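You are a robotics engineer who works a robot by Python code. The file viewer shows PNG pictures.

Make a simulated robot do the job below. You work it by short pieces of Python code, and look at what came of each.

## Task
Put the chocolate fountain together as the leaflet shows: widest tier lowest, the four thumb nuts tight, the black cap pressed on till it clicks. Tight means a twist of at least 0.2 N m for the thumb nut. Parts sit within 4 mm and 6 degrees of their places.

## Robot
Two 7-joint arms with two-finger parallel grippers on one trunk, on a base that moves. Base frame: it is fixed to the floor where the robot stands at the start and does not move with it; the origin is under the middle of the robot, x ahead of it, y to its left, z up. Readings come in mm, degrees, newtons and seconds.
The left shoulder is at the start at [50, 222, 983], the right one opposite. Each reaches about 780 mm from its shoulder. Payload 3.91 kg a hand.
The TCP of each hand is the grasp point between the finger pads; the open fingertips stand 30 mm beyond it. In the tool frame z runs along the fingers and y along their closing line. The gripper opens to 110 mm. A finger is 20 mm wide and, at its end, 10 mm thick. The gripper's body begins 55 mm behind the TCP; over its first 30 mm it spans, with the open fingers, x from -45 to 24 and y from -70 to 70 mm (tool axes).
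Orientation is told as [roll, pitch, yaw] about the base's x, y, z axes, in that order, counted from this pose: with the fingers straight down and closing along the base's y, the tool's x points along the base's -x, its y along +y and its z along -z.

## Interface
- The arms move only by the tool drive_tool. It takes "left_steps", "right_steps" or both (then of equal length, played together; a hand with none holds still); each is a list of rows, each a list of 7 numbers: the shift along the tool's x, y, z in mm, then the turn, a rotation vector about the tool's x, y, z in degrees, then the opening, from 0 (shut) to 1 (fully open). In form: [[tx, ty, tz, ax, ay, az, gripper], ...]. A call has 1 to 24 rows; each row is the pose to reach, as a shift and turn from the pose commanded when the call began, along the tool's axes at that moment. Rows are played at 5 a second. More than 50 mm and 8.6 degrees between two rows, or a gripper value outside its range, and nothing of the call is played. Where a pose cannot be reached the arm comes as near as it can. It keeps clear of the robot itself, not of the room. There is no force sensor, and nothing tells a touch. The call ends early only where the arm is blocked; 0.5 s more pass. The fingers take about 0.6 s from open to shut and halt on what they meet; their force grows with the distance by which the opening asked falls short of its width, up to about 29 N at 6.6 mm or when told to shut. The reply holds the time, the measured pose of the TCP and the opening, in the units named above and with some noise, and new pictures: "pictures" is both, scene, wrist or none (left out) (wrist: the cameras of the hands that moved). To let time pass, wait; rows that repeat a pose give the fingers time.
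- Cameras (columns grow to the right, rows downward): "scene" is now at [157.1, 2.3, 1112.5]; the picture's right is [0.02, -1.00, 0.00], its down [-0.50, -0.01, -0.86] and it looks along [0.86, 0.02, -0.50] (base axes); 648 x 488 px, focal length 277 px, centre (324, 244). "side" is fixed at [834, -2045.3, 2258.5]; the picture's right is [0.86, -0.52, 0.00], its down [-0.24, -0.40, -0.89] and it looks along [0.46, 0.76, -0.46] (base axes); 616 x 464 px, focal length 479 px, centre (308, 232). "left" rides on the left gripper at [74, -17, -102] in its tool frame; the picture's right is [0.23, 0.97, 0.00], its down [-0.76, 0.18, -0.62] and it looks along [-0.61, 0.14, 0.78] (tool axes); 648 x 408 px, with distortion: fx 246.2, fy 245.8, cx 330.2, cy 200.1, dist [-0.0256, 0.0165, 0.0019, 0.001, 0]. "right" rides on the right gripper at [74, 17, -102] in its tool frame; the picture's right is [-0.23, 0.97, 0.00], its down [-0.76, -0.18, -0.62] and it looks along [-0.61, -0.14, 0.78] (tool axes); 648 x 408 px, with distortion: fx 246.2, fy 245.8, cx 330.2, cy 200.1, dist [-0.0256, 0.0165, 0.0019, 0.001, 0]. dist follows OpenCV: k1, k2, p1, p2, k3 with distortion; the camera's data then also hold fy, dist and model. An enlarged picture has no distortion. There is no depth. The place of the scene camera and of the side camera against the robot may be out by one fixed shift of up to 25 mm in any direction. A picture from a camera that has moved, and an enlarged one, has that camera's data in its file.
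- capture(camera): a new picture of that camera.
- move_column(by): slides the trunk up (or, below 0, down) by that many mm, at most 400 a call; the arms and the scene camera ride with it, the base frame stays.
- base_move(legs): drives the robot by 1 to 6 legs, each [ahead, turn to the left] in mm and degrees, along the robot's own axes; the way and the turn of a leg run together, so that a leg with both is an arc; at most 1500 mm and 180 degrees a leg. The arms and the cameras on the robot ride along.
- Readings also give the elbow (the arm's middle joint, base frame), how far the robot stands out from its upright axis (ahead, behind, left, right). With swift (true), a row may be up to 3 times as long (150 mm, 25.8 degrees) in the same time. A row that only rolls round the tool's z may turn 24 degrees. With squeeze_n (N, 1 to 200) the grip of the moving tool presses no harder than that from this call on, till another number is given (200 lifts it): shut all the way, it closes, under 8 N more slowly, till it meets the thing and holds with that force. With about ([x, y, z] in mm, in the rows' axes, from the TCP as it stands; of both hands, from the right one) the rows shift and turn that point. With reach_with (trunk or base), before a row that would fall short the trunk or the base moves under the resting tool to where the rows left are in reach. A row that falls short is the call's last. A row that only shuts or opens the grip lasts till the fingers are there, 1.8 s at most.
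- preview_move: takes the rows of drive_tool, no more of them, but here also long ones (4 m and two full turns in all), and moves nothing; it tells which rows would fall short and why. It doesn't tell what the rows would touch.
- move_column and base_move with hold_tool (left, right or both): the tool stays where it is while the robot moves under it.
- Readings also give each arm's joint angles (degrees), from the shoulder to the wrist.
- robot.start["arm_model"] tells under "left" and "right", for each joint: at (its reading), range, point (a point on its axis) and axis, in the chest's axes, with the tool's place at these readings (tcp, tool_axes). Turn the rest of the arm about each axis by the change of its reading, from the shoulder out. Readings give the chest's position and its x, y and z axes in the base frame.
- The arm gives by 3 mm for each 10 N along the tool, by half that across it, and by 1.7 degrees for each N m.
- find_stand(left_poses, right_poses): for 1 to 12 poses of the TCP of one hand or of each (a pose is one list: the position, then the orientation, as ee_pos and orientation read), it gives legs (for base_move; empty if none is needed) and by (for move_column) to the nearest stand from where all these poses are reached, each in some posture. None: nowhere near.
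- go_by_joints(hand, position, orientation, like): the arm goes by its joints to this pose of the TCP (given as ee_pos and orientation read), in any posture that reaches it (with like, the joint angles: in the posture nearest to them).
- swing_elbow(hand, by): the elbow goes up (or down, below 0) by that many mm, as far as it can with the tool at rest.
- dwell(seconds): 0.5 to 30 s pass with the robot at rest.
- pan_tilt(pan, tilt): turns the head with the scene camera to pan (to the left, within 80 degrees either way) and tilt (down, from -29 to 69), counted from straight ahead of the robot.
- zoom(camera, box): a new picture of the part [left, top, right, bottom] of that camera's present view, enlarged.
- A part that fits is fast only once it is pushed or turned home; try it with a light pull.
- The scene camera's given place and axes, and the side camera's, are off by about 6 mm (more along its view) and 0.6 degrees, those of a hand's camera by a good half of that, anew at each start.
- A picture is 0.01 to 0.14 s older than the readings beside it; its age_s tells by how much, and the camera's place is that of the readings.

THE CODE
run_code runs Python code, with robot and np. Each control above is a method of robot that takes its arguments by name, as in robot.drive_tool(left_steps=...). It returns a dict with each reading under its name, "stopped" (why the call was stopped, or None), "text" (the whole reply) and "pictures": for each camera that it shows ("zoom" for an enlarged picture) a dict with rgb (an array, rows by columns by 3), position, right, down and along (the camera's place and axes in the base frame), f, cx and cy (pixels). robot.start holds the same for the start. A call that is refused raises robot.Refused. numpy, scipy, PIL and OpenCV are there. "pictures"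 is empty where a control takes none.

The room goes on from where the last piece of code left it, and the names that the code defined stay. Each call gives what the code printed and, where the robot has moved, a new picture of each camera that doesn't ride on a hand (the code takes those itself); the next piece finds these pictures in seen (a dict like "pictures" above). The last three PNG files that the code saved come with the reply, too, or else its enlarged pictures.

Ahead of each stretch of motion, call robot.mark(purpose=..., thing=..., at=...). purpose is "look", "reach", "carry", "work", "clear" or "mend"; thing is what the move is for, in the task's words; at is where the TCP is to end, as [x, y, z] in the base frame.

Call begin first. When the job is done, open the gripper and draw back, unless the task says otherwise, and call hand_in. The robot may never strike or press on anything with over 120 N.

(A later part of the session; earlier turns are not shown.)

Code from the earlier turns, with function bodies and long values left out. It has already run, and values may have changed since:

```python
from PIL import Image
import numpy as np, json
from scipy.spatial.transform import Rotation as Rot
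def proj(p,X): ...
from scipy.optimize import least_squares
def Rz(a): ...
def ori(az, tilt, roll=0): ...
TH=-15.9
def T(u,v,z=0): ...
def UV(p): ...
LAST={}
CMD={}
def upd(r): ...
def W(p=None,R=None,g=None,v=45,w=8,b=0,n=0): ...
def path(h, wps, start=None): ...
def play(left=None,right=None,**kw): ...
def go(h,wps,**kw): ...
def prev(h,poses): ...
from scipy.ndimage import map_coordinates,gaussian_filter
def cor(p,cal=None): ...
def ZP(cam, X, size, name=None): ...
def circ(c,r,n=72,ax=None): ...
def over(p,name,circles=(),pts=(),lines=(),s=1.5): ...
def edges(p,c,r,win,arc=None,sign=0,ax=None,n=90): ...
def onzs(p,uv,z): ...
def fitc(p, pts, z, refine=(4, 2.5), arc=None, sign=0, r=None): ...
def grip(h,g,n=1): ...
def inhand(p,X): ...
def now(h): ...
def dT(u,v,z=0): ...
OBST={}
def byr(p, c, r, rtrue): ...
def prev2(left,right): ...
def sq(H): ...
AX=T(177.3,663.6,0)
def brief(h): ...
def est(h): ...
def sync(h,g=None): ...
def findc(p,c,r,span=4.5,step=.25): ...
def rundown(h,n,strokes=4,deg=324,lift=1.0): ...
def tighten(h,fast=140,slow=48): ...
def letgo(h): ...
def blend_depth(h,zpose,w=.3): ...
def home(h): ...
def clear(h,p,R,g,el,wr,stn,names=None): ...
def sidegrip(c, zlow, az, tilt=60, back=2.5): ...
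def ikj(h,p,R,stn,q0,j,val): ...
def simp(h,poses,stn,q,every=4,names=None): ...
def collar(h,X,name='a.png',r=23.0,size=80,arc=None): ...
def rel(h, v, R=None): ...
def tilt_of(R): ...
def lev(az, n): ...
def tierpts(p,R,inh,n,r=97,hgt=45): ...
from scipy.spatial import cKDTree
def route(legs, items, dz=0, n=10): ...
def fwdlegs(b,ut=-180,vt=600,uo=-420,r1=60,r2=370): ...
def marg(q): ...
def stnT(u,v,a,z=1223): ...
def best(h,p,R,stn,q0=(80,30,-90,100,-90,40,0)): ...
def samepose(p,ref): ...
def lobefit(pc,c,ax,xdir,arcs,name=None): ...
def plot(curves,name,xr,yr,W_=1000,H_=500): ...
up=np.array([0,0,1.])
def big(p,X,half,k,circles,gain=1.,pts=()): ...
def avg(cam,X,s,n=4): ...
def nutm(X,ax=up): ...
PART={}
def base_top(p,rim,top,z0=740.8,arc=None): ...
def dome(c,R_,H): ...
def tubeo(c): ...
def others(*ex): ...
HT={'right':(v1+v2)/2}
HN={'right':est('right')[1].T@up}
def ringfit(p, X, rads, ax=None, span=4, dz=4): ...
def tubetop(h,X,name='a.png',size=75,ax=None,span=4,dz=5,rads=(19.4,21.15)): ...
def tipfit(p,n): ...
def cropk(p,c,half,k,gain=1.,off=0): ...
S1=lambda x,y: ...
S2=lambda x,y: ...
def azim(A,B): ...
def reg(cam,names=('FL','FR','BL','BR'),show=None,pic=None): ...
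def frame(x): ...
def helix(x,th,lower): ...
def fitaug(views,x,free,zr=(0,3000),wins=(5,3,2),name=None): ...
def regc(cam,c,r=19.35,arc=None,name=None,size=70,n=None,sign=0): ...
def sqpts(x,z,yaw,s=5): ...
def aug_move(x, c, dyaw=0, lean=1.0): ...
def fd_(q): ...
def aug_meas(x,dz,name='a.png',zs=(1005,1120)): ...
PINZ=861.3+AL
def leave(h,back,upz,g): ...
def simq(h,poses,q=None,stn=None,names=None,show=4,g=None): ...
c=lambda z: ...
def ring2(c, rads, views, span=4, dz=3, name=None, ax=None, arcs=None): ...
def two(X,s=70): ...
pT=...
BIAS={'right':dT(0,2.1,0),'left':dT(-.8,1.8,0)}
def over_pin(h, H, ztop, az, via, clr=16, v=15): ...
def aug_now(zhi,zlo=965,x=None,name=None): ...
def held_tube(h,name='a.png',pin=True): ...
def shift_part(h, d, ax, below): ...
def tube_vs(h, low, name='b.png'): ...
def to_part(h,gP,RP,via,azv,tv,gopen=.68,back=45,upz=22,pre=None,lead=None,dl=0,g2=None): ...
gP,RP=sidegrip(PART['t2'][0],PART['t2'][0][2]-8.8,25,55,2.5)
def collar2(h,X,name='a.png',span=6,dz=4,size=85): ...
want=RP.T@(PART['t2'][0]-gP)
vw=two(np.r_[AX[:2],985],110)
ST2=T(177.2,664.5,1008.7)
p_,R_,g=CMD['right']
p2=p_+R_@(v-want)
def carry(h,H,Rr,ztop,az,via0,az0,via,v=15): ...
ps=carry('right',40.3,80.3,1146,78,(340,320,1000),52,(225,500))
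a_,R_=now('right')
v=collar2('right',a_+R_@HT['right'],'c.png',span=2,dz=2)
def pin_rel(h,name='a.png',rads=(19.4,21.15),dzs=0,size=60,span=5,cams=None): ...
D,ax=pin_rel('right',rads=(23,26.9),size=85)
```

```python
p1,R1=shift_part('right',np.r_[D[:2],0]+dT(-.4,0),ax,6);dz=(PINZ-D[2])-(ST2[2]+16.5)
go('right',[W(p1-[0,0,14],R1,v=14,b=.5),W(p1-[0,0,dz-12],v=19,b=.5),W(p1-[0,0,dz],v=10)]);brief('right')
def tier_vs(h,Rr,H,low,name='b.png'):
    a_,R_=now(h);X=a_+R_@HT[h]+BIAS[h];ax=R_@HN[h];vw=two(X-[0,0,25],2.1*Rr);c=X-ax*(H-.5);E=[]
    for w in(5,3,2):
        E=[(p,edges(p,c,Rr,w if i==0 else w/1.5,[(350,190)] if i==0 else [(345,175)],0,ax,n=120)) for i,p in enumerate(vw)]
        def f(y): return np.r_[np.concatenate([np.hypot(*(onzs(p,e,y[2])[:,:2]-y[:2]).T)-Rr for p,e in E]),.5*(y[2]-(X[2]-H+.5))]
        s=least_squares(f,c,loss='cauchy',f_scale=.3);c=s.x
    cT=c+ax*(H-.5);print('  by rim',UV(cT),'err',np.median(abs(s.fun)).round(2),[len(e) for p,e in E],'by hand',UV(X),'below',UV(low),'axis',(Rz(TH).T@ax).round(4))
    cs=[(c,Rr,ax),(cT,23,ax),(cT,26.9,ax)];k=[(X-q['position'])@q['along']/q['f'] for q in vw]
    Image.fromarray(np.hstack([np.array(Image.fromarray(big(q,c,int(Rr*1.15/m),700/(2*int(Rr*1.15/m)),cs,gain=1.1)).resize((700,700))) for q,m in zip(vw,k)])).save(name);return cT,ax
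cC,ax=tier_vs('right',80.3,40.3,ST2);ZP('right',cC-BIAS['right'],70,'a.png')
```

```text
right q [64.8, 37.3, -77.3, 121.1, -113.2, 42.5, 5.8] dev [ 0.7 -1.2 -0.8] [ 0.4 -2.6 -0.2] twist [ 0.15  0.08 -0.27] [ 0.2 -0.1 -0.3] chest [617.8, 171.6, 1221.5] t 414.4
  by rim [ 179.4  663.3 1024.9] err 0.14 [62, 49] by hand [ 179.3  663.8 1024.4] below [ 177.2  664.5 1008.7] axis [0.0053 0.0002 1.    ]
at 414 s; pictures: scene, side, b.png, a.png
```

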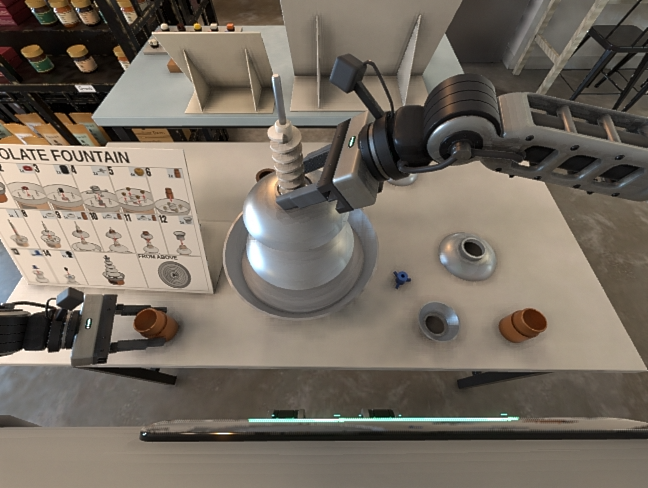

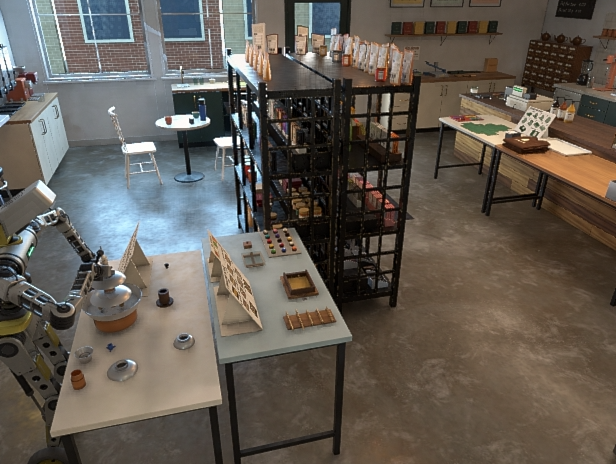

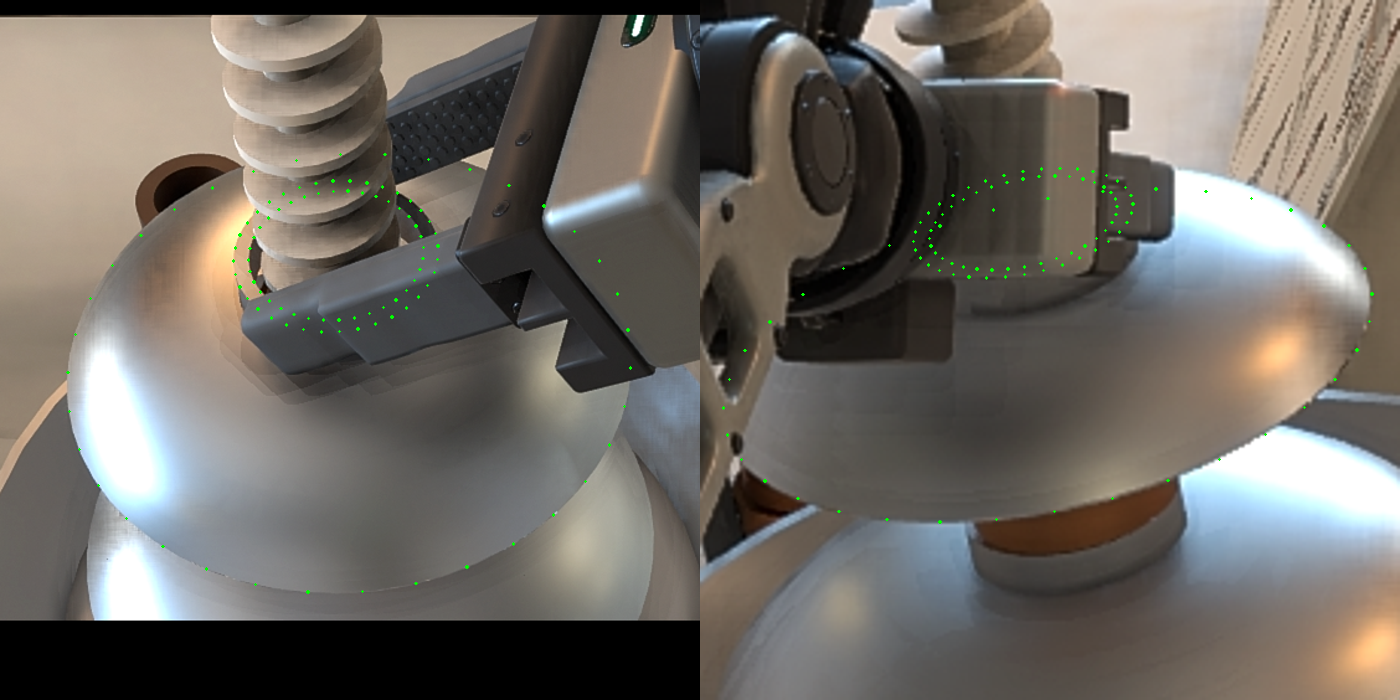

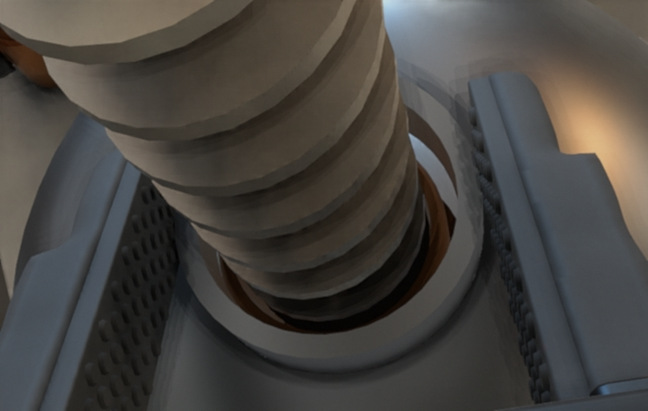

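```python
def seat_tier(h,cC,ax,low):
    p1,R1=shift_part(h,np.r_[(low-cC)[:2],0],ax,6);dz=cC[2]-(low[2]-14)
    go(h,[W(p1-[0,0,1.5],R1,v=3),W(p1-[0,0,10],v=3.5,b=.5),W(p1-[0,0,dz+1.5],v=6)]);brief(h)
seat_tier('right',cC,ax,ST2);cC,ax=tier_vs('right',80.3,40.3,ST2);ZP('right',cC-BIAS['right'],70,'a.png')
```

```text
right q [61.7, 37.1, -80.1, 119.7, -117.7, 39.0, 5.1] dev [0.2 0.1 1.6] [ 0.1 -0.1  2.2] twist [ 0.29 -0.2  -0.19] [ 0.1 -0.3 -0.3] chest [617.6, 171.6, 1222.0] t 416.5
  by rim [176.8 665.  995.3] err 0.16 [61, 54] by hand [176.4 666.1 995.3] below [ 177.2  664.5 1008.7] axis [-0.004  -0.0038  1.    ]
at 417 s; pictures: scene, side, b.png, a.png
```

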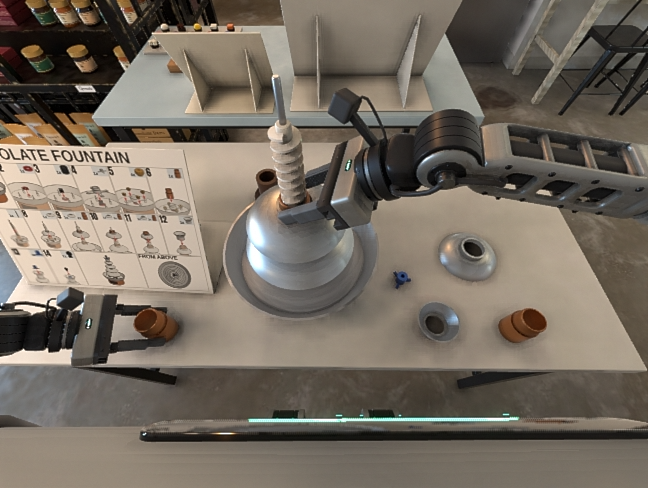

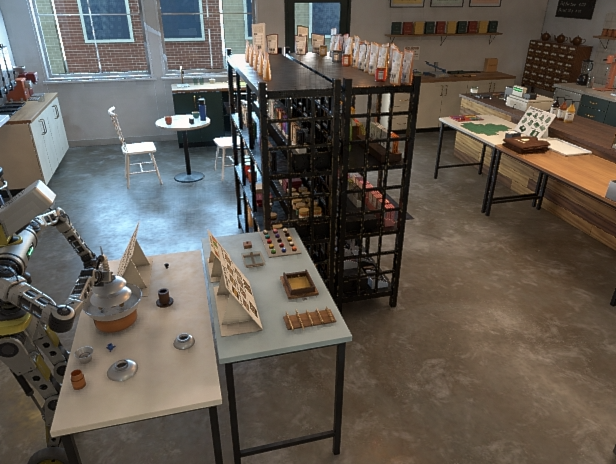

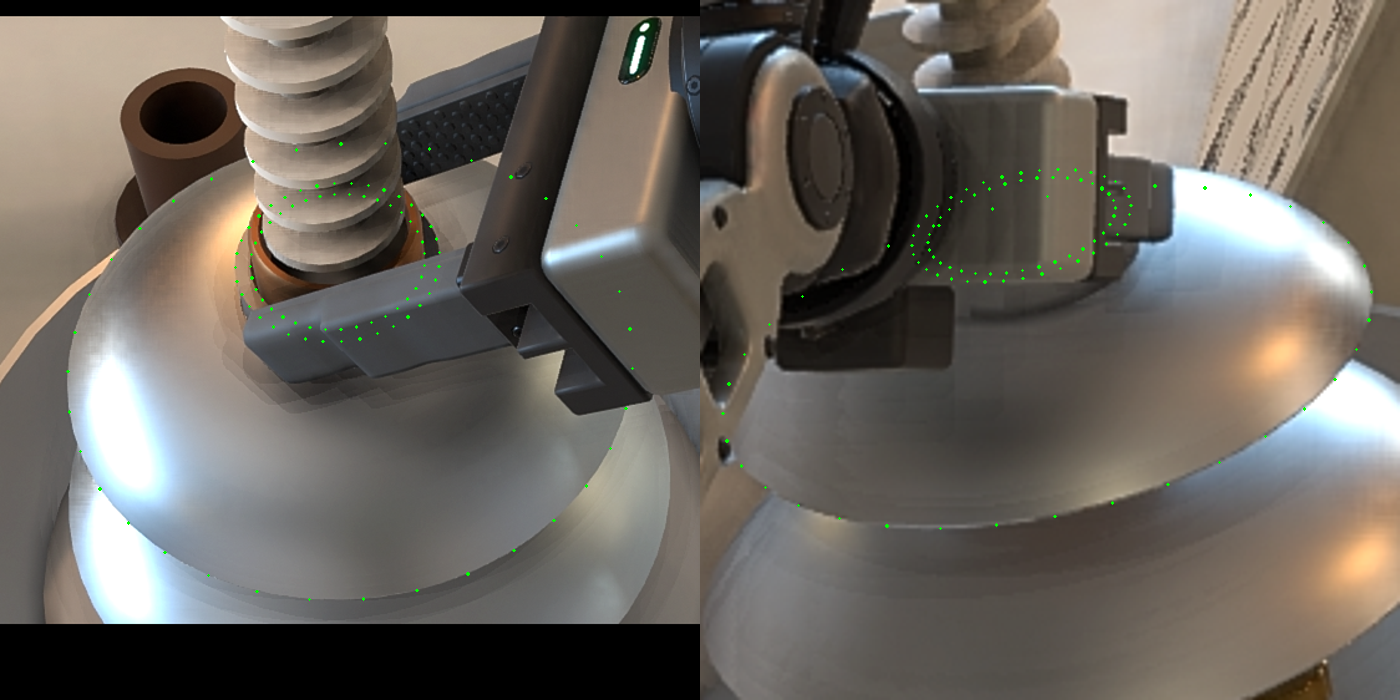

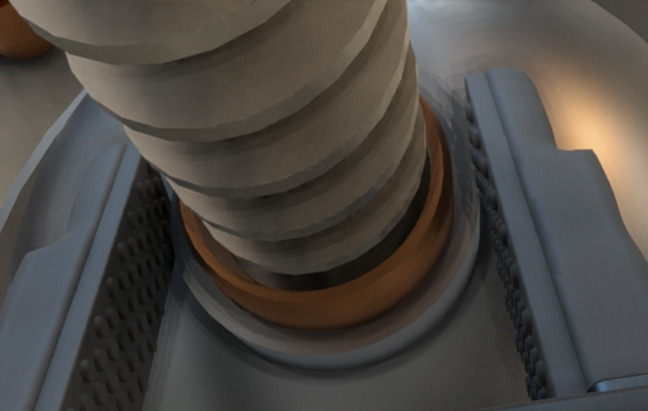

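```python
OBST['tier2']=dome(np.r_[AX[:2],995.2],80.3,40.3);OBST.pop('tubeL');sync('right');sync('left');FIX=['aug','stack','tier1','tier2']
gP,RP=sidegrip(PART['t3'][0],PART['t3'][0][2]-8.8,55,55,2.5);pr=to_part('right',gP,RP,(200,400,960),66,55,pre=gP+[0,0,8]);simq('right',pr,names=others('t3',*FIX),show=0);simq('right',pr[1:],names=FIX,show=0);simq('right',pr,names=['t3'],show=0)
pl=carry('left',71,26,1196,-78,(75,900,1010),-78,(150,830));simq('left',pl,g=.47,show=4,names=others('aug'));print([round(np.linalg.norm(a[0]-b[0])) for a,b in zip(pl,pr+[pr[-1]]*20)]);prev2(pl,pr)
```

```text
n 16 end [  24   66  -65   79  -23   31 -111] el [ -80.  108. 1102.] err 0 step 15.0 margin 17.0 min j6 26.0 clear (40, 'tubeB', 'body', 15)
  n 15 end [  22   66  -63   79  -24   32 -110] el [ -81.  109. 1099.] err 0 step 15.0 margin 17.0 min j6 26.0 clear (13, 'tier2', 'f1', 0)
  n 16 end [  24   66  -65   79  -23   31 -111] el [ -80.  108. 1102.] err 0 step 15.0 margin 17.0 min j6 26.0 clear (11, 't3', 'f2', 15)
  load clearance [52, 56, 70, 85, 101, 107, 114, 135, 140, 156, 147, 133, 120, 92, 59, 33, 24, 26, 25, 20, 19, 18, 17, 8]
    0 [  52   77 -119   82    2   49 -151] 0.0 [-103. 1104. 1162.]
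    4 [  63   96 -109  106  -24   48 -121] 0.0 [-178. 1115. 1221.]
    8 [ 71 103 -82 123 -37  58 -81] 0.0 [-208. 1110. 1240.]
    12 [ 85  85 -64 119 -42  68 -45] 0.0 [-120. 1113. 1227.]
    16 [ 93  63 -68 121 -57  59 -20] 0.0 [ -12. 1077. 1238.]
    20 [ 91  59 -72 123 -65  52 -17] 0.0 [   4. 1067. 1230.]
  n 24 end [ 86  61 -75 125 -68  48 -20] el [  -1. 1071. 1216.] err 0 step 12.0 margin 19.0 min j6 48.0 clear (42, 'leaflet', 'f2', 0)
[402, 412, 416, 419, 425, 441, 464, 495, 531, 572, 618, 656, 672, 666, 646, 629, 612, 597, 585, 576, 567, 558, 549, 540]
every row is in reach
at 417 s; pictures: scene, side
```

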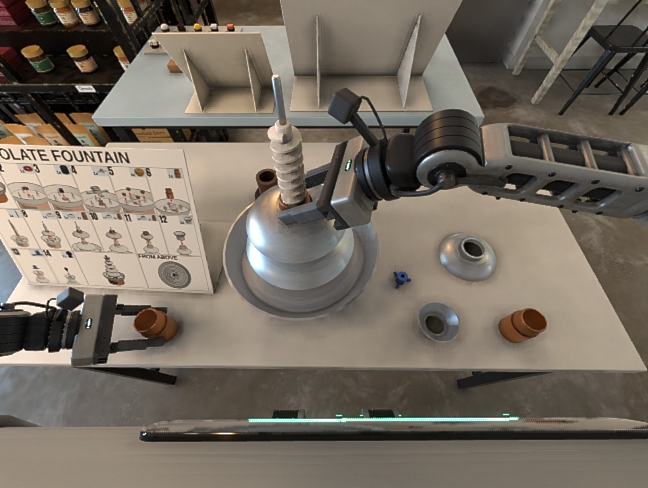

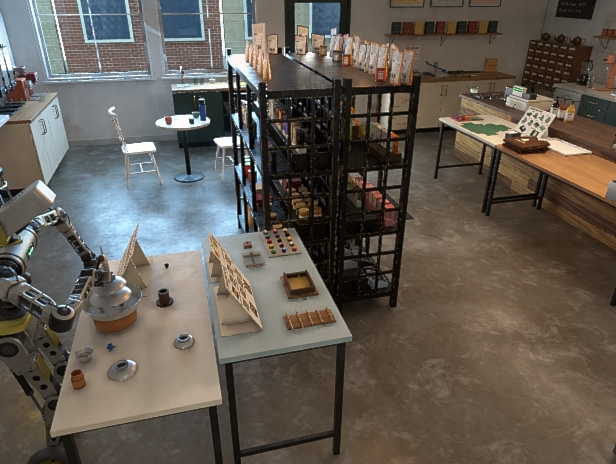

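```python
robot.mark(purpose='carry',thing='copper tube',at=(pl[-1][0]-[0,0,130]).round().tolist());play(left=pl,right=pr);brief('left');brief('right')
want=RP.T@(PART['t3'][0]-gP);vR=collar2('right',PART['t3'][0],'c.png');print(want)
def first_stop(h):
    # held tube above the flights: offset of its bore's lower end to the auger's axis
    a_,R_=now(h);X=a_+R_@HT[h];ax=R_@HN[h];hv=avg(h,X,60,2);c=ringfit(hv,X,(19.4,21.15),ax,span=1.5,dz=.01);sv=cor(avg('scene',X,70,2));cs=ringfit(sv,X+BIAS[h],(19.4,21.15),ax,span=3,dz=.01)
    xn,axis=aug_now(1100,zlo=ZLO);pin=axis(PINZ);c2=ringfit(hv,np.r_[(pin-BIAS[h])[:2],PINZ],(2.45,2.9),span=5,dz=.01);A=np.zeros((3,3));b=np.zeros(3)
    for p,P,Q_ in((cor(hv),c2,c),(sv,pin,cs)):
        d=P-p['position'];d/=np.linalg.norm(d);M=np.eye(3)-np.outer(d,d);A+=M;b+=M@(P-Q_)
    D=np.linalg.solve(A,b);Image.fromarray(np.hstack([big(hv,c,200,1.5,[(c,19.4,ax),(c,21.15,ax),(c2,2.45)]),big(sv,cs,200,1.5,[(cs,19.4,ax),(cs,21.15,ax)])])).save('a.png')
    print('  in hand',inhand(hv,c).round(2),HT[h].round(2),'pin - top',(Rz(TH).T@D).round(2),'by reading',(Rz(TH).T@(pin-X-BIAS[h])).round(1),'axis',(Rz(TH).T@ax).round(4));return D,ax,axis(1120)-pin
ZLO=1022;D,ax,da=first_stop('left')
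```

```text
left q [85.7, 61.0, -74.7, 125.2, -68.7, 48.1, -19.3] dev [ 1.7  1.  -0.7] [ 1.8  1.6 -0.9] twist [0.16 0.24 0.15] [0.2 0.2 0.2] chest [617.9, 171.8, 1222.1] t 421.8
  right q [25.7, 66.6, -67.3, 79.2, -21.0, 31.2, -112.5] dev [ 0.7 -2.  -1.6] [ 0.1 -2.7 -0.1] twist [-0.19  0.08 -0.  ] [-0.2 -0.1 -0. ] chest [617.9, 171.8, 1222.1] t 421.8
  collar [233.2 287.8 776.1] 0.021 in hand [-10.33  -0.64  27.51] rel [-2.23  0.64  1.16]
[-4.2254031   0.         22.90464725]
  aug [177.77 664.13 861.54   0.09   0.28  18.39  15.     3.5   18.31   0.  ] med 0.05 [114, 116, 94]
  in hand [35.66 -0.03 -8.99] [35.6   0.01 -9.04] pin - top [ -0.95  -1.02 -19.04] by reading [ -1.5  -1.6 -20.5] axis [ 0.0047 -0.0016  1.    ]
at 422 s; pictures: scene, side, c.png, a.png
```

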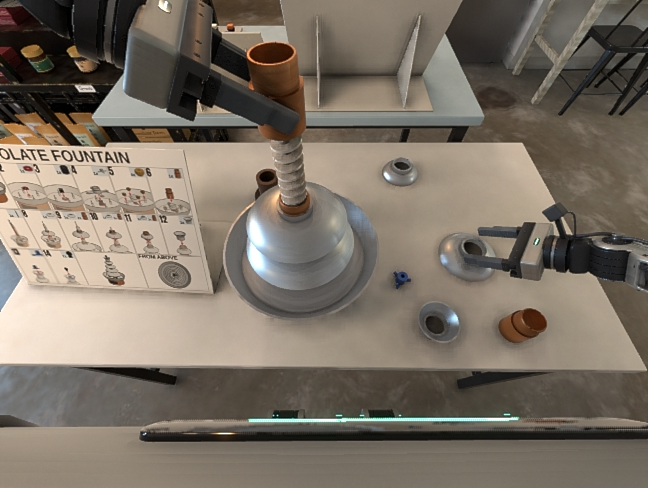

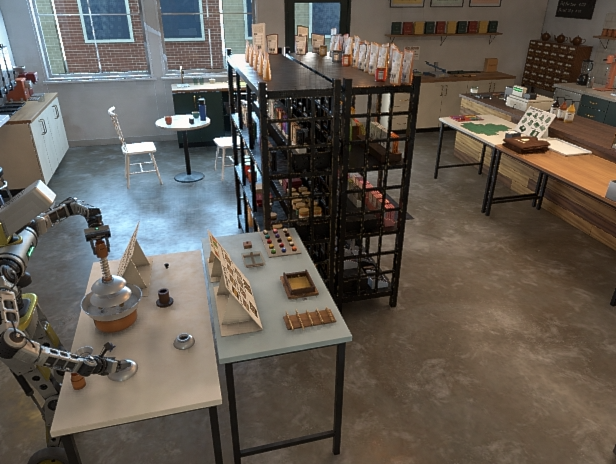

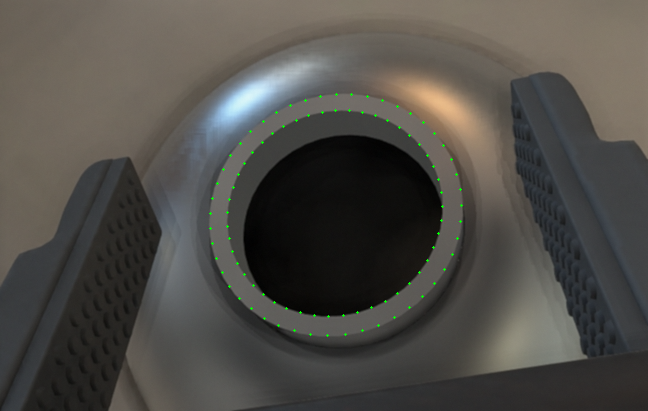

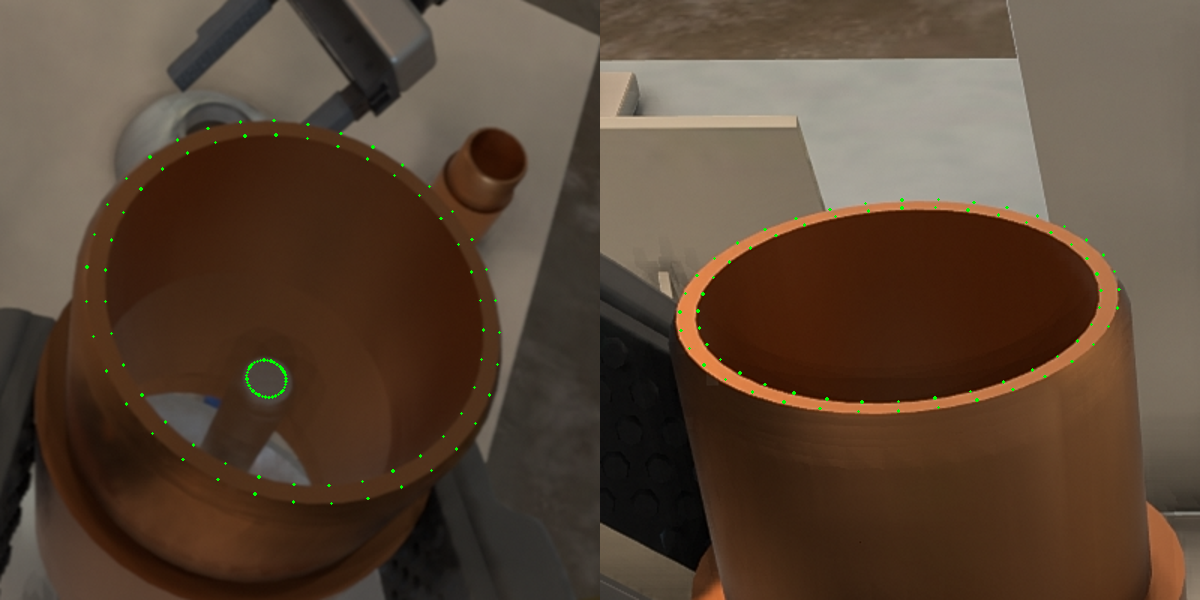

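```python
p1,R1=shift_part('left',np.r_[(D+ax*57+da)[:2],0],ax,57);dz=PINZ-D[2]-1181.5
pl=path('left',[W(p1-[0,0,dz],R1,v=4)])
p_,R_,g=CMD['right'];p2=p_+R_@(vR-want);pr=[((p_+2*p2)/3,R_,.64),(p2,R_,.6),(p2,R_,.55),(p2,R_,0)]
play(left=pl,right=pr);brief('left');print(LAST['right_width'])
a_,R_=now('right');HT['right']=collar2('right',a_+R_@want,'c.png',span=3,dz=3);HN['right']=est('right')[1].T@up
D,ax=pin_rel('left')
```

```text
left q [84.2, 61.1, -75.7, 126.0, -71.0, 46.4, -19.4] dev [ 1.7  0.9 -1.3] [ 0.1 -0.1 -1.8] twist [ 0.31 -0.11  0.11] [ 0.4 -0.   0.2] chest [618.0, 171.8, 1222.1] t 423.2
52.3
  collar [233.6 287.8 777.3] 0.03 in hand [-4.25 -0.2  23.41] rel [-2.08  0.21  8.5 ]
  pin - top [-0.44  1.32 -6.16] by reading dz -7.5 axis [-0.005  -0.0041  1.    ]
at 423 s; pictures: scene, side, c.png, a.png
```

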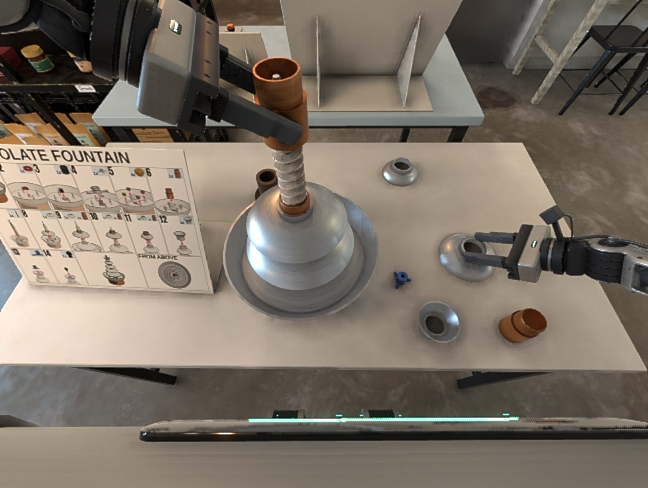

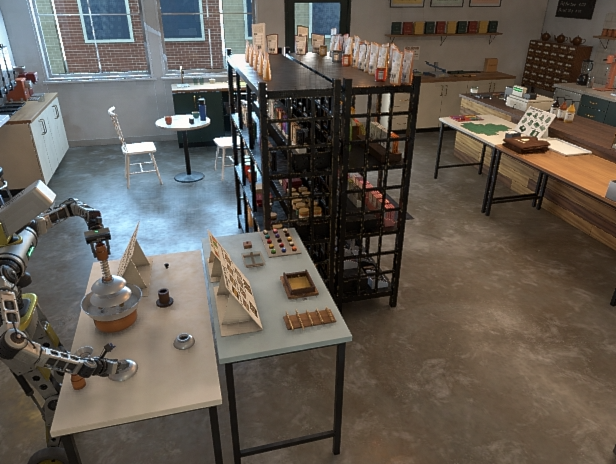

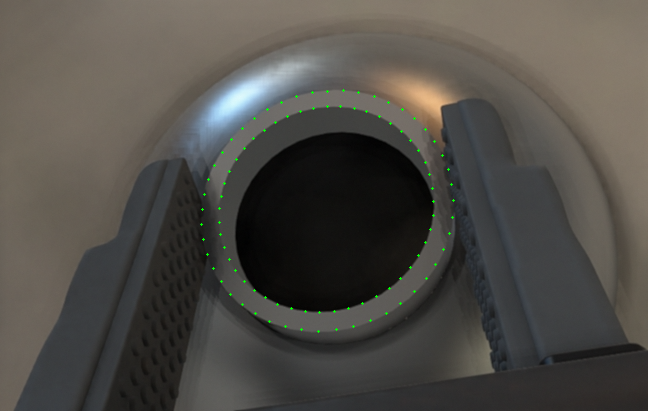

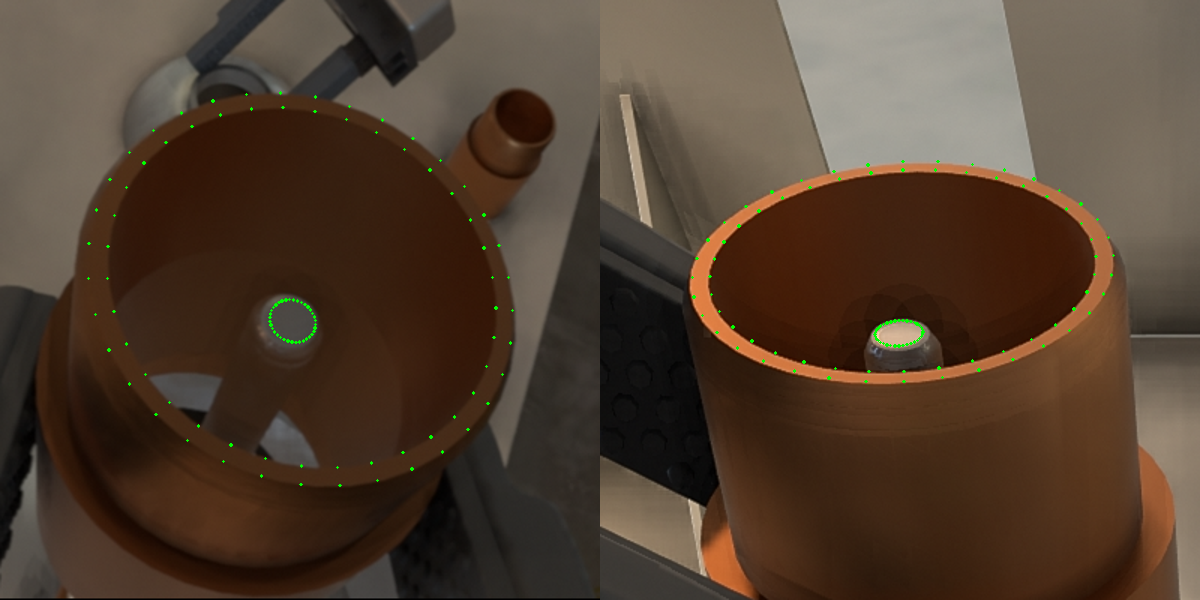

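```python
def shift_part(h,d,ax,below,k=.4):
    p,R,g=CMD[h];Rc=Rot.from_rotvec(k*Rot.align_vectors([up],[ax])[0].as_rotvec()).as_matrix();X=p+R@HT[h]-ax*below;return X+d+Rc@(p-X),Rc@R
def thread_on(h,D,ax,depth=25):
    p1,R1=shift_part(h,.7*np.r_[(D+ax*40)[:2],0],ax,57)
    go(h,[W(p1-[0,0,1.5],R1,v=3),W(p1-[0,0,11],v=3.3,b=.5),W(p1-[0,0,depth],v=5)]);brief(h)
    a_,R_=now(h);X=a_+R_@HT[h];v=tubetop(h,X,'c.png',ax=R_@HN[h],span=2,dz=1);print(HT[h].round(2),LAST[h+'_width']);return pin_rel(h)
D0_=D.copy();D,ax=thread_on('left',D,ax);print('went down',D[2]-D0_[2])
```

```text
left q [80.6, 61.9, -77.2, 126.6, -73.2, 43.4, -21.7] dev [ 0.8  0.  -1.9] [ 0.9 -0.5 -0.9] twist [-0.13  0.    0.13] [-0.  -0.1  0.3] chest [618.0, 171.8, 1222.1] t 424.9
  top [ 178.2  662.9 1156.9] in hand [35.73 -0.1  -9.01]
[35.6   0.01 -9.04] 51.2
  pin - top [ 0.46 -0.03 17.98] by reading dz 18.0 axis [-0.0033  0.0055  1.    ]
went down 24.142996225061435
at 425 s; pictures: scene, side, c.png, a.png
```

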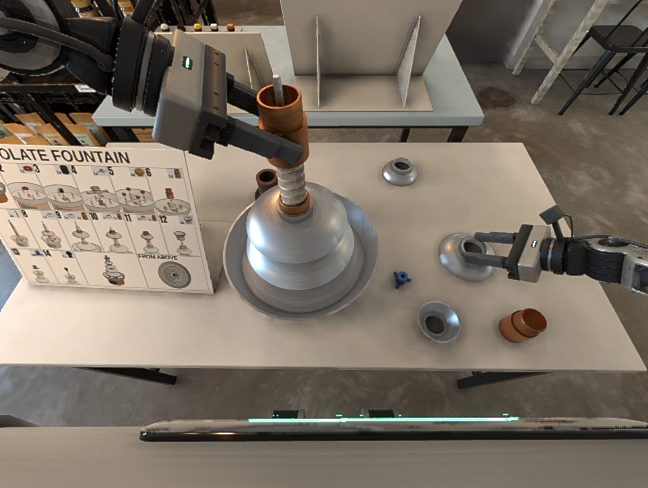

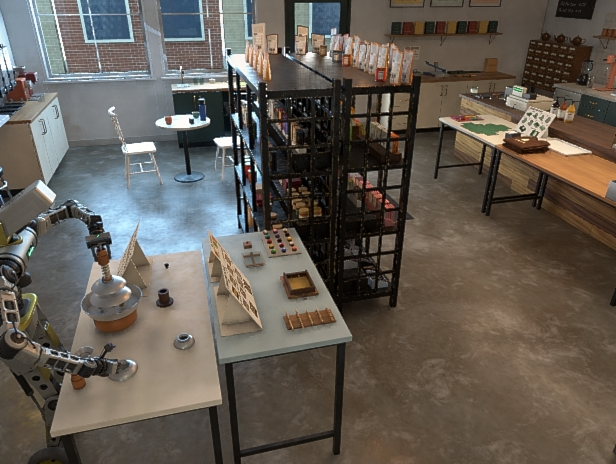

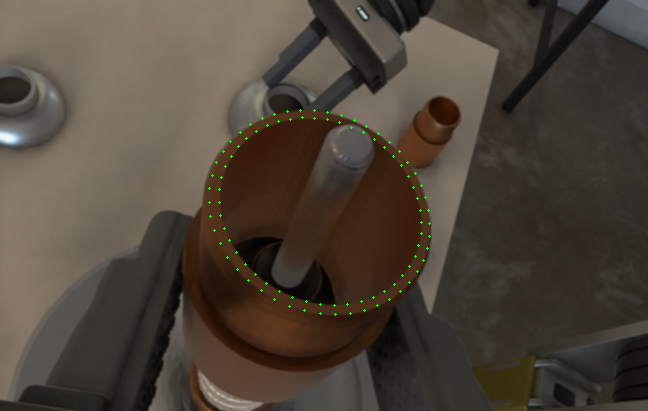

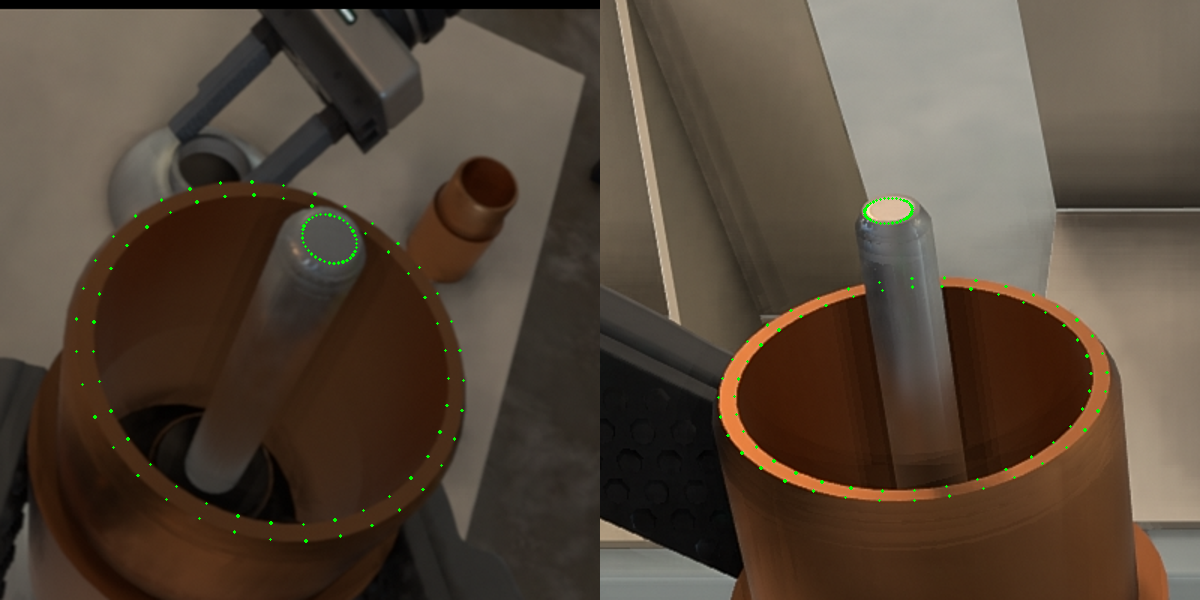

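```python
p1=CMD['left'][0].copy();dz=PINZ-D[2]-(ST2[2]+4+71)
go('left',[W(p1-[0,0,10],v=10,b=.5),W(p1-[0,0,dz-10],v=15,b=.5),W(p1-[0,0,dz],v=9)]);brief('left')
def tube_vs(h,low,name='b.png'):
    a_,R_=now(h);X=a_+R_@HT[h]+BIAS[h];ax=R_@HN[h];vw=two(X-[0,0,50],130);c=X.copy();spec=[(0,21.15,[(10,170)],[(20,160)]),(26,25.9,[(20,160)],[(20,160)]),(71,25.9,[(30,150)],[(30,150)])]
    for w in(6,3,2):
        E=[(p,d,r,edges(p,c-ax*d,r,w if i==0 else max(w/2.5,1.3),a[i],0,ax,n=90)) for i,p in enumerate(vw) for d,r,*a in spec];E=[e for e in E if len(e[3])]
        def f(y): return np.r_[np.concatenate([np.hypot(*(onzs(p,e,y[2]-d)[:,:2]-(y-ax*d)[:2]).T)-r for p,d,r,e in E]),.7*(y[2]-X[2])]
        s=least_squares(f,c,loss='cauchy',f_scale=.3);c=s.x
    cB=c-ax*71;cs=[(c-ax*26,25.9,ax),(cB,25.9,ax),(c,19.4,ax),(low-[0,0,14],26.9)];k=[(X-q['position'])@q['along']/q['f'] for q in vw]
    Image.fromarray(np.hstack([np.array(Image.fromarray(big(q,cB+[0,0,25],int(48/m),700/(2*int(48/m)),cs,gain=1.2)).resize((700,700))) for q,m in zip(vw,k)])).save(name);print('  bottom',UV(cB),'by hand',UV(X-ax*71),'below',UV(low),'axis',(Rz(TH).T@ax).round(4),np.median(abs(s.fun)).round(2));return cB,ax
cB,ax=tube_vs('left',ST2)
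```

```text
left q [70.9, 61.3, -82.0, 124.8, -80.2, 36.0, -27.6] dev [ 2.7 -0.2 -1.4] [ 1.8 -1.1 -2.3] twist [-0.07 -0.09  0.19] [-0.  -0.1  0.3] chest [618.0, 171.8, 1222.1] t 426.5
  bottom [ 178.8  664.7 1012.7] by hand [ 179.5  664.8 1013.1] below [ 177.2  664.5 1008.7] axis [-0.0046  0.0041  1.    ] 0.17
at 427 s; pictures: scene, side, b.png
```

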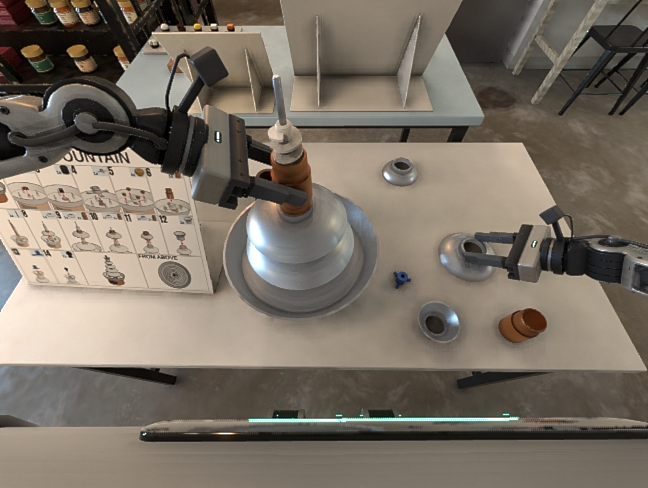

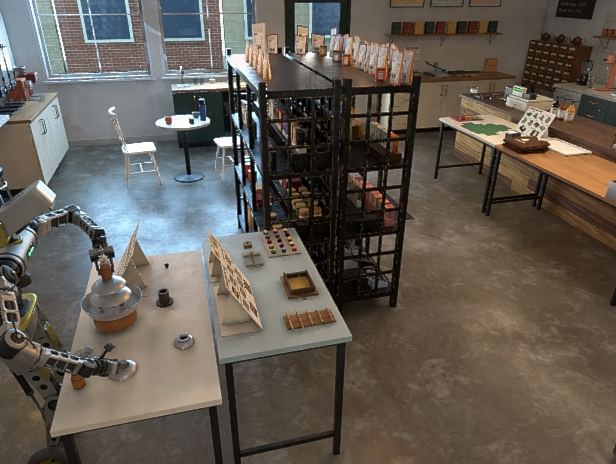

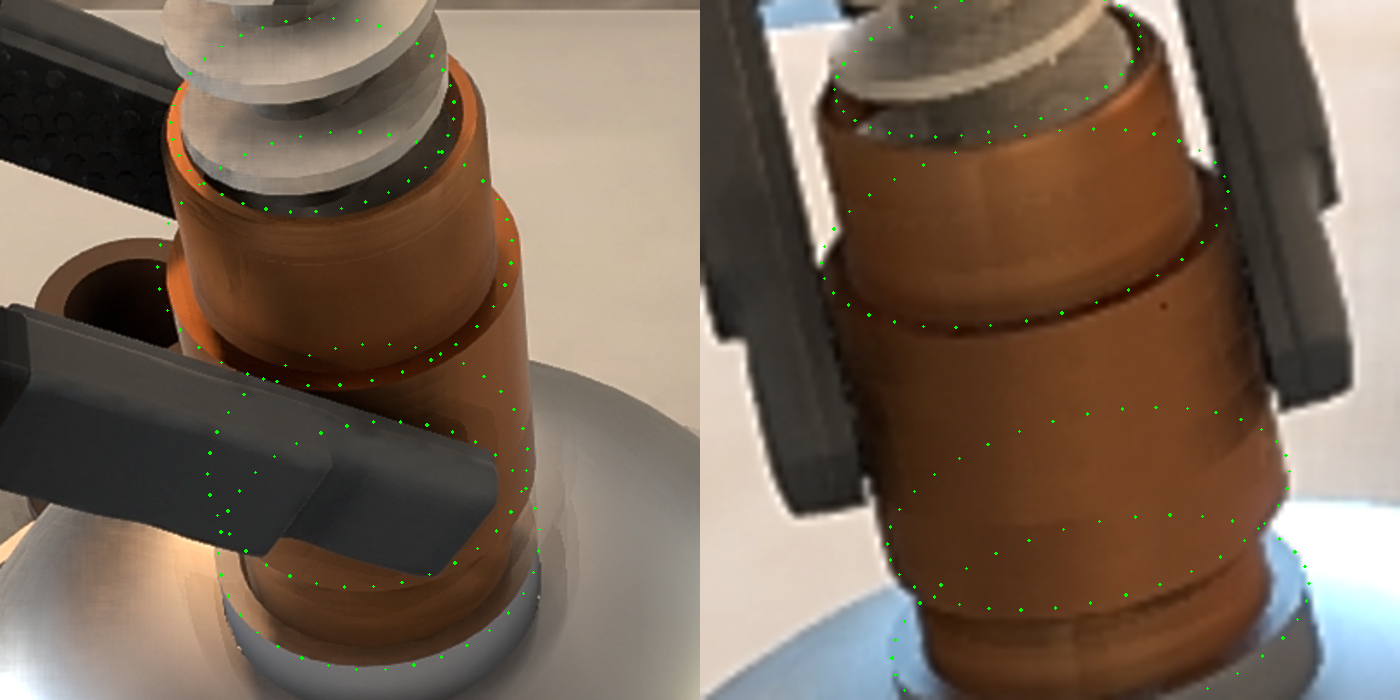

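```python
p1=CMD['left'][0]+dT(-.9,.8);go('left',[W(p1-[0,0,1],v=3),W(p1-[0,0,8],v=3,b=.5),W(p1-[0,0,18.5],v=5)]);brief('left')
def fit_tube(c0,ax=up,name='b.png',wins=(12,6,3,2),zw=.2):
    # a tube on the stack, by its silhouette-free ring edges, searched as a whole
    vw=two(c0-[0,0,30],120);spec=[(0,19.4),(0,21.15),(26,25.9),(71,25.9)];t=np.radians(np.arange(-80,81,5.));VV=[]
    for p in vw:
        d=p['position']-c0;a=np.arctan2(d[1],d[0]);VV.append((p,gaussian_filter(p['rgb'].astype(float),(.9,.9,0)),np.c_[np.cos(a+t),np.sin(a+t),0*t],((c0-p['position'])@p['along'])/p['f']))
    def score(Cs,k_):
        s=0
        for p,im,e,px in VV:
            def g(P):
                uv=proj(p,P.reshape(-1,3));return np.stack([map_coordinates(im[...,k],[uv[:,1]-.5,uv[:,0]-.5],order=1,mode='nearest') for k in range(3)],1).reshape(*P.shape)
            dd=min(max(k_*px,k_*.12),1.)
            for d,r in spec[:3]:
                P=Cs[:,None]-ax*d;s=s+np.sqrt(np.minimum(np.linalg.norm(g(P+(r+dd)*e)-g(P+(r-dd)*e),axis=2),25)).mean(1)
            for d,r in((8,22.3),(14,22.3),(20,22.3),(32,25.9),(40,25.9),(50,25.9),(60,25.9)):
                n=np.cross(up,e[len(e)//2]);P=(Cs-ax*d)[:,None];N_=np.array([n,-n]);s=s+.25*np.sqrt(np.minimum(np.linalg.norm(g(P+(r+dd)*N_)-g(P+(r-dd)*N_),axis=2),40)).mean(1)
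        return s
    c=c0.copy()
    for sp,n,k_ in((2.5,13,2.5),(.6,9,1.5),(.2,5,1.2)):
        G=np.linspace(-sp,sp,n);Cs=np.array([c+[a,b,k] for a in G for b in G for k in G]);c=Cs[np.argmax(score(Cs,k_))]
    cs=[(c-ax*d,r,ax) for d,r in spec]
    Image.fromarray(np.hstack([np.array(Image.fromarray(big(p,c-[0,0,35],int(52/px),700/(2*int(52/px)),cs,gain=1.2)).resize((700,700))) for p,im,e,px in VV])).save(name);print('  tube top',UV(c));return c
a_,R_=now('left');ST3=fit_tube(a_+R_@HT['left']+BIAS['left'])
```

```text
left q [70.4, 61.6, -84.9, 124.5, -80.7, 33.4, -29.6] dev [0.1 0.6 1.6] [-0.2 -0.4  0.8] twist [-0.13 -0.11  0.26] [-0.2 -0.2  0.3] chest [617.9, 171.7, 1222.1] t 428.2
  tube top [ 175.9  665.3 1067. ]
at 428 s; pictures: scene, side, b.png
```

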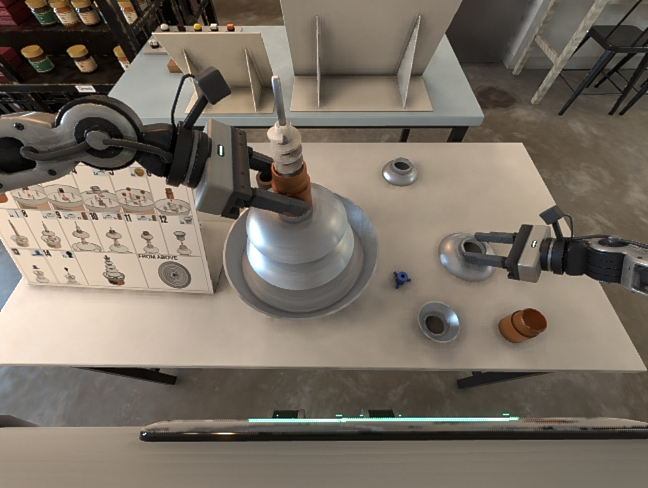

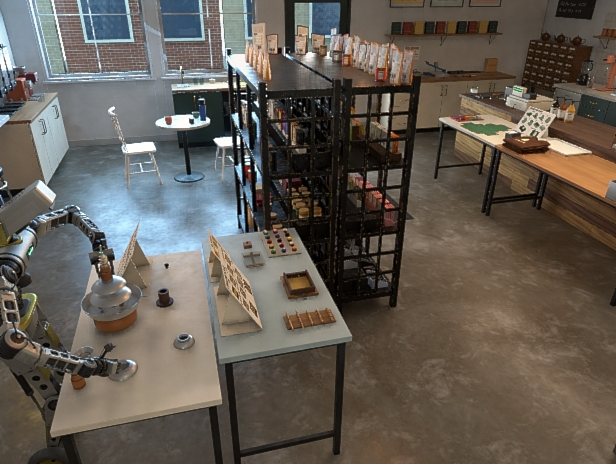

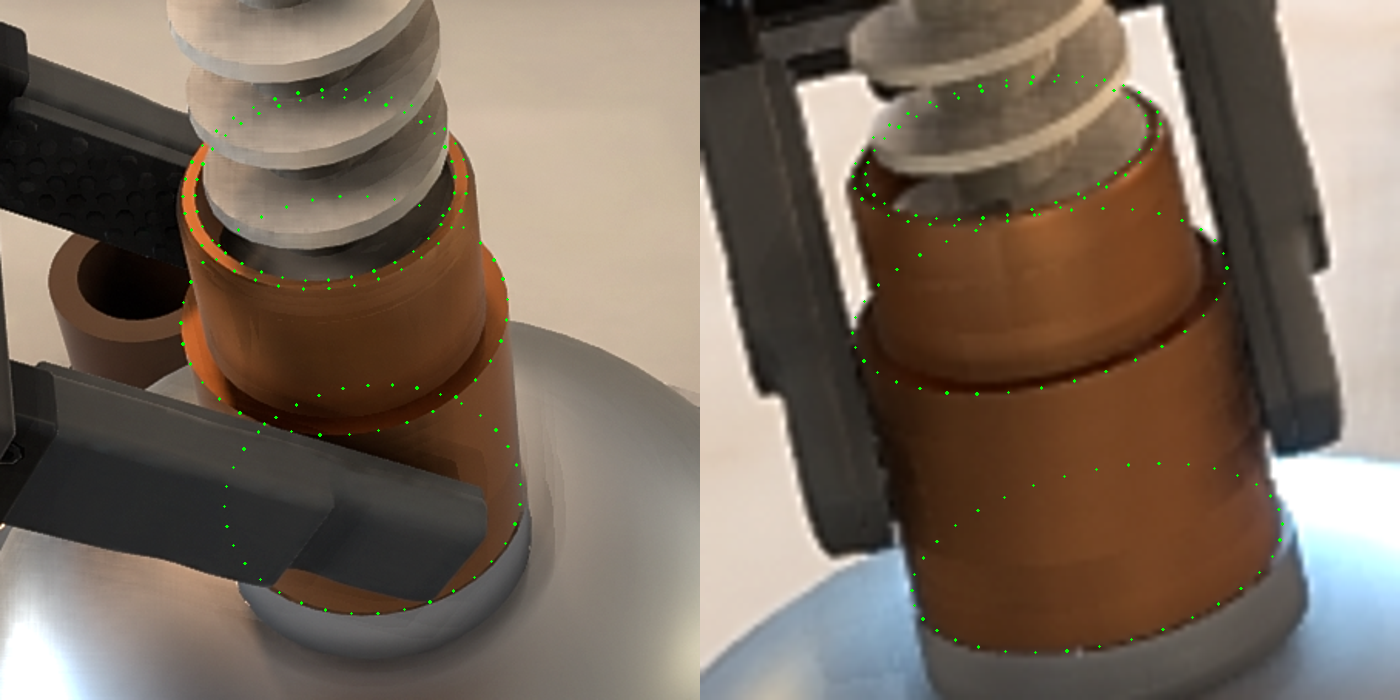

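```python
OBST['stack']=np.vstack([OBST['stack'],tubeo(ST3)]);OBST.pop('t3');sync('left');sync('right');pl0,Rl0,_=CMD['left']
pl=[(pl0,Rl0,.68)]+path('left',[W(leave('left',50,18,0),v=20,b=1),W(T(150,850,1110),ori(TH-66,50,180),.45,v=36)],start=(pl0,Rl0,.68));simq('left',pl,names=others(*FIX),show=0);simq('left',pl[1:],names=FIX,show=0)
pr=carry('right',37,65.4,1146,78,(225,350,1000),64,(205,505));simq('right',pr,g=.48,show=0,names=others('aug'))
if prev2(pl,pr):
    robot.mark(purpose='carry',thing='third tier',at=(pr[-1][0]-[0,0,93]).round().tolist());play(left=pl,right=pr);brief('right')
    a_,R_=now('right');v=collar2('right',a_+R_@HT['right'],'c.png',span=2,dz=2);D,ax=pin_rel('right',rads=(23,26.9),size=85)
    ST3=fit_tube(ST3)
```

```text
n 8 end [ 76  94 -74 127 -54  52 -47] el [-166. 1115. 1228.] err 0 step 6.0 margin 16.0 min j6 34.0 clear (104, 'leaflet', 'body', 3)
  n 7 end [ 76  94 -74 127 -54  52 -47] el [-166. 1115. 1228.] err 0 step 6.0 margin 16.0 min j6 35.0 clear (12, 'stack', 'f2', 0)
  load clearance [213, 206, 192, 171, 142, 122, 117, 128, 131, 138, 131, 109, 94, 68, 38, 22, 32, 50, 58, 48, 35, 26, 21, 20, 19]
  n 25 end [ 86  37 -75 122 -95  48  11] el [ 105.  215. 1211.] err 0 step 12.0 margin 22.0 min j6 28.0 clear (44, 'tubeB', 'body', 0)
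every row is in reach
  right q [86.7, 37.0, -76.5, 122.2, -95.2, 47.2, 10.9] dev [ 0.2  2.3 -2.7] [ 0.5  1.2 -0.7] twist [-0.12  0.32  0.31] [-0.3  0.1  0.2] chest [618.0, 171.2, 1223.5] t 434.1
  collar [ 177.2  664.7 1143.4] 0.042 in hand [-4.09 -0.19 23.3 ] rel [-2.05  0.2   8.7 ]
  pin - top [-0.2  -0.11 30.34] by reading dz 31.6 axis [0.0047 0.0036 1.    ]
  tube top [ 176.9  665.  1066.3]
at 434 s; pictures: scene, side, c.png, a.png, b.png
```

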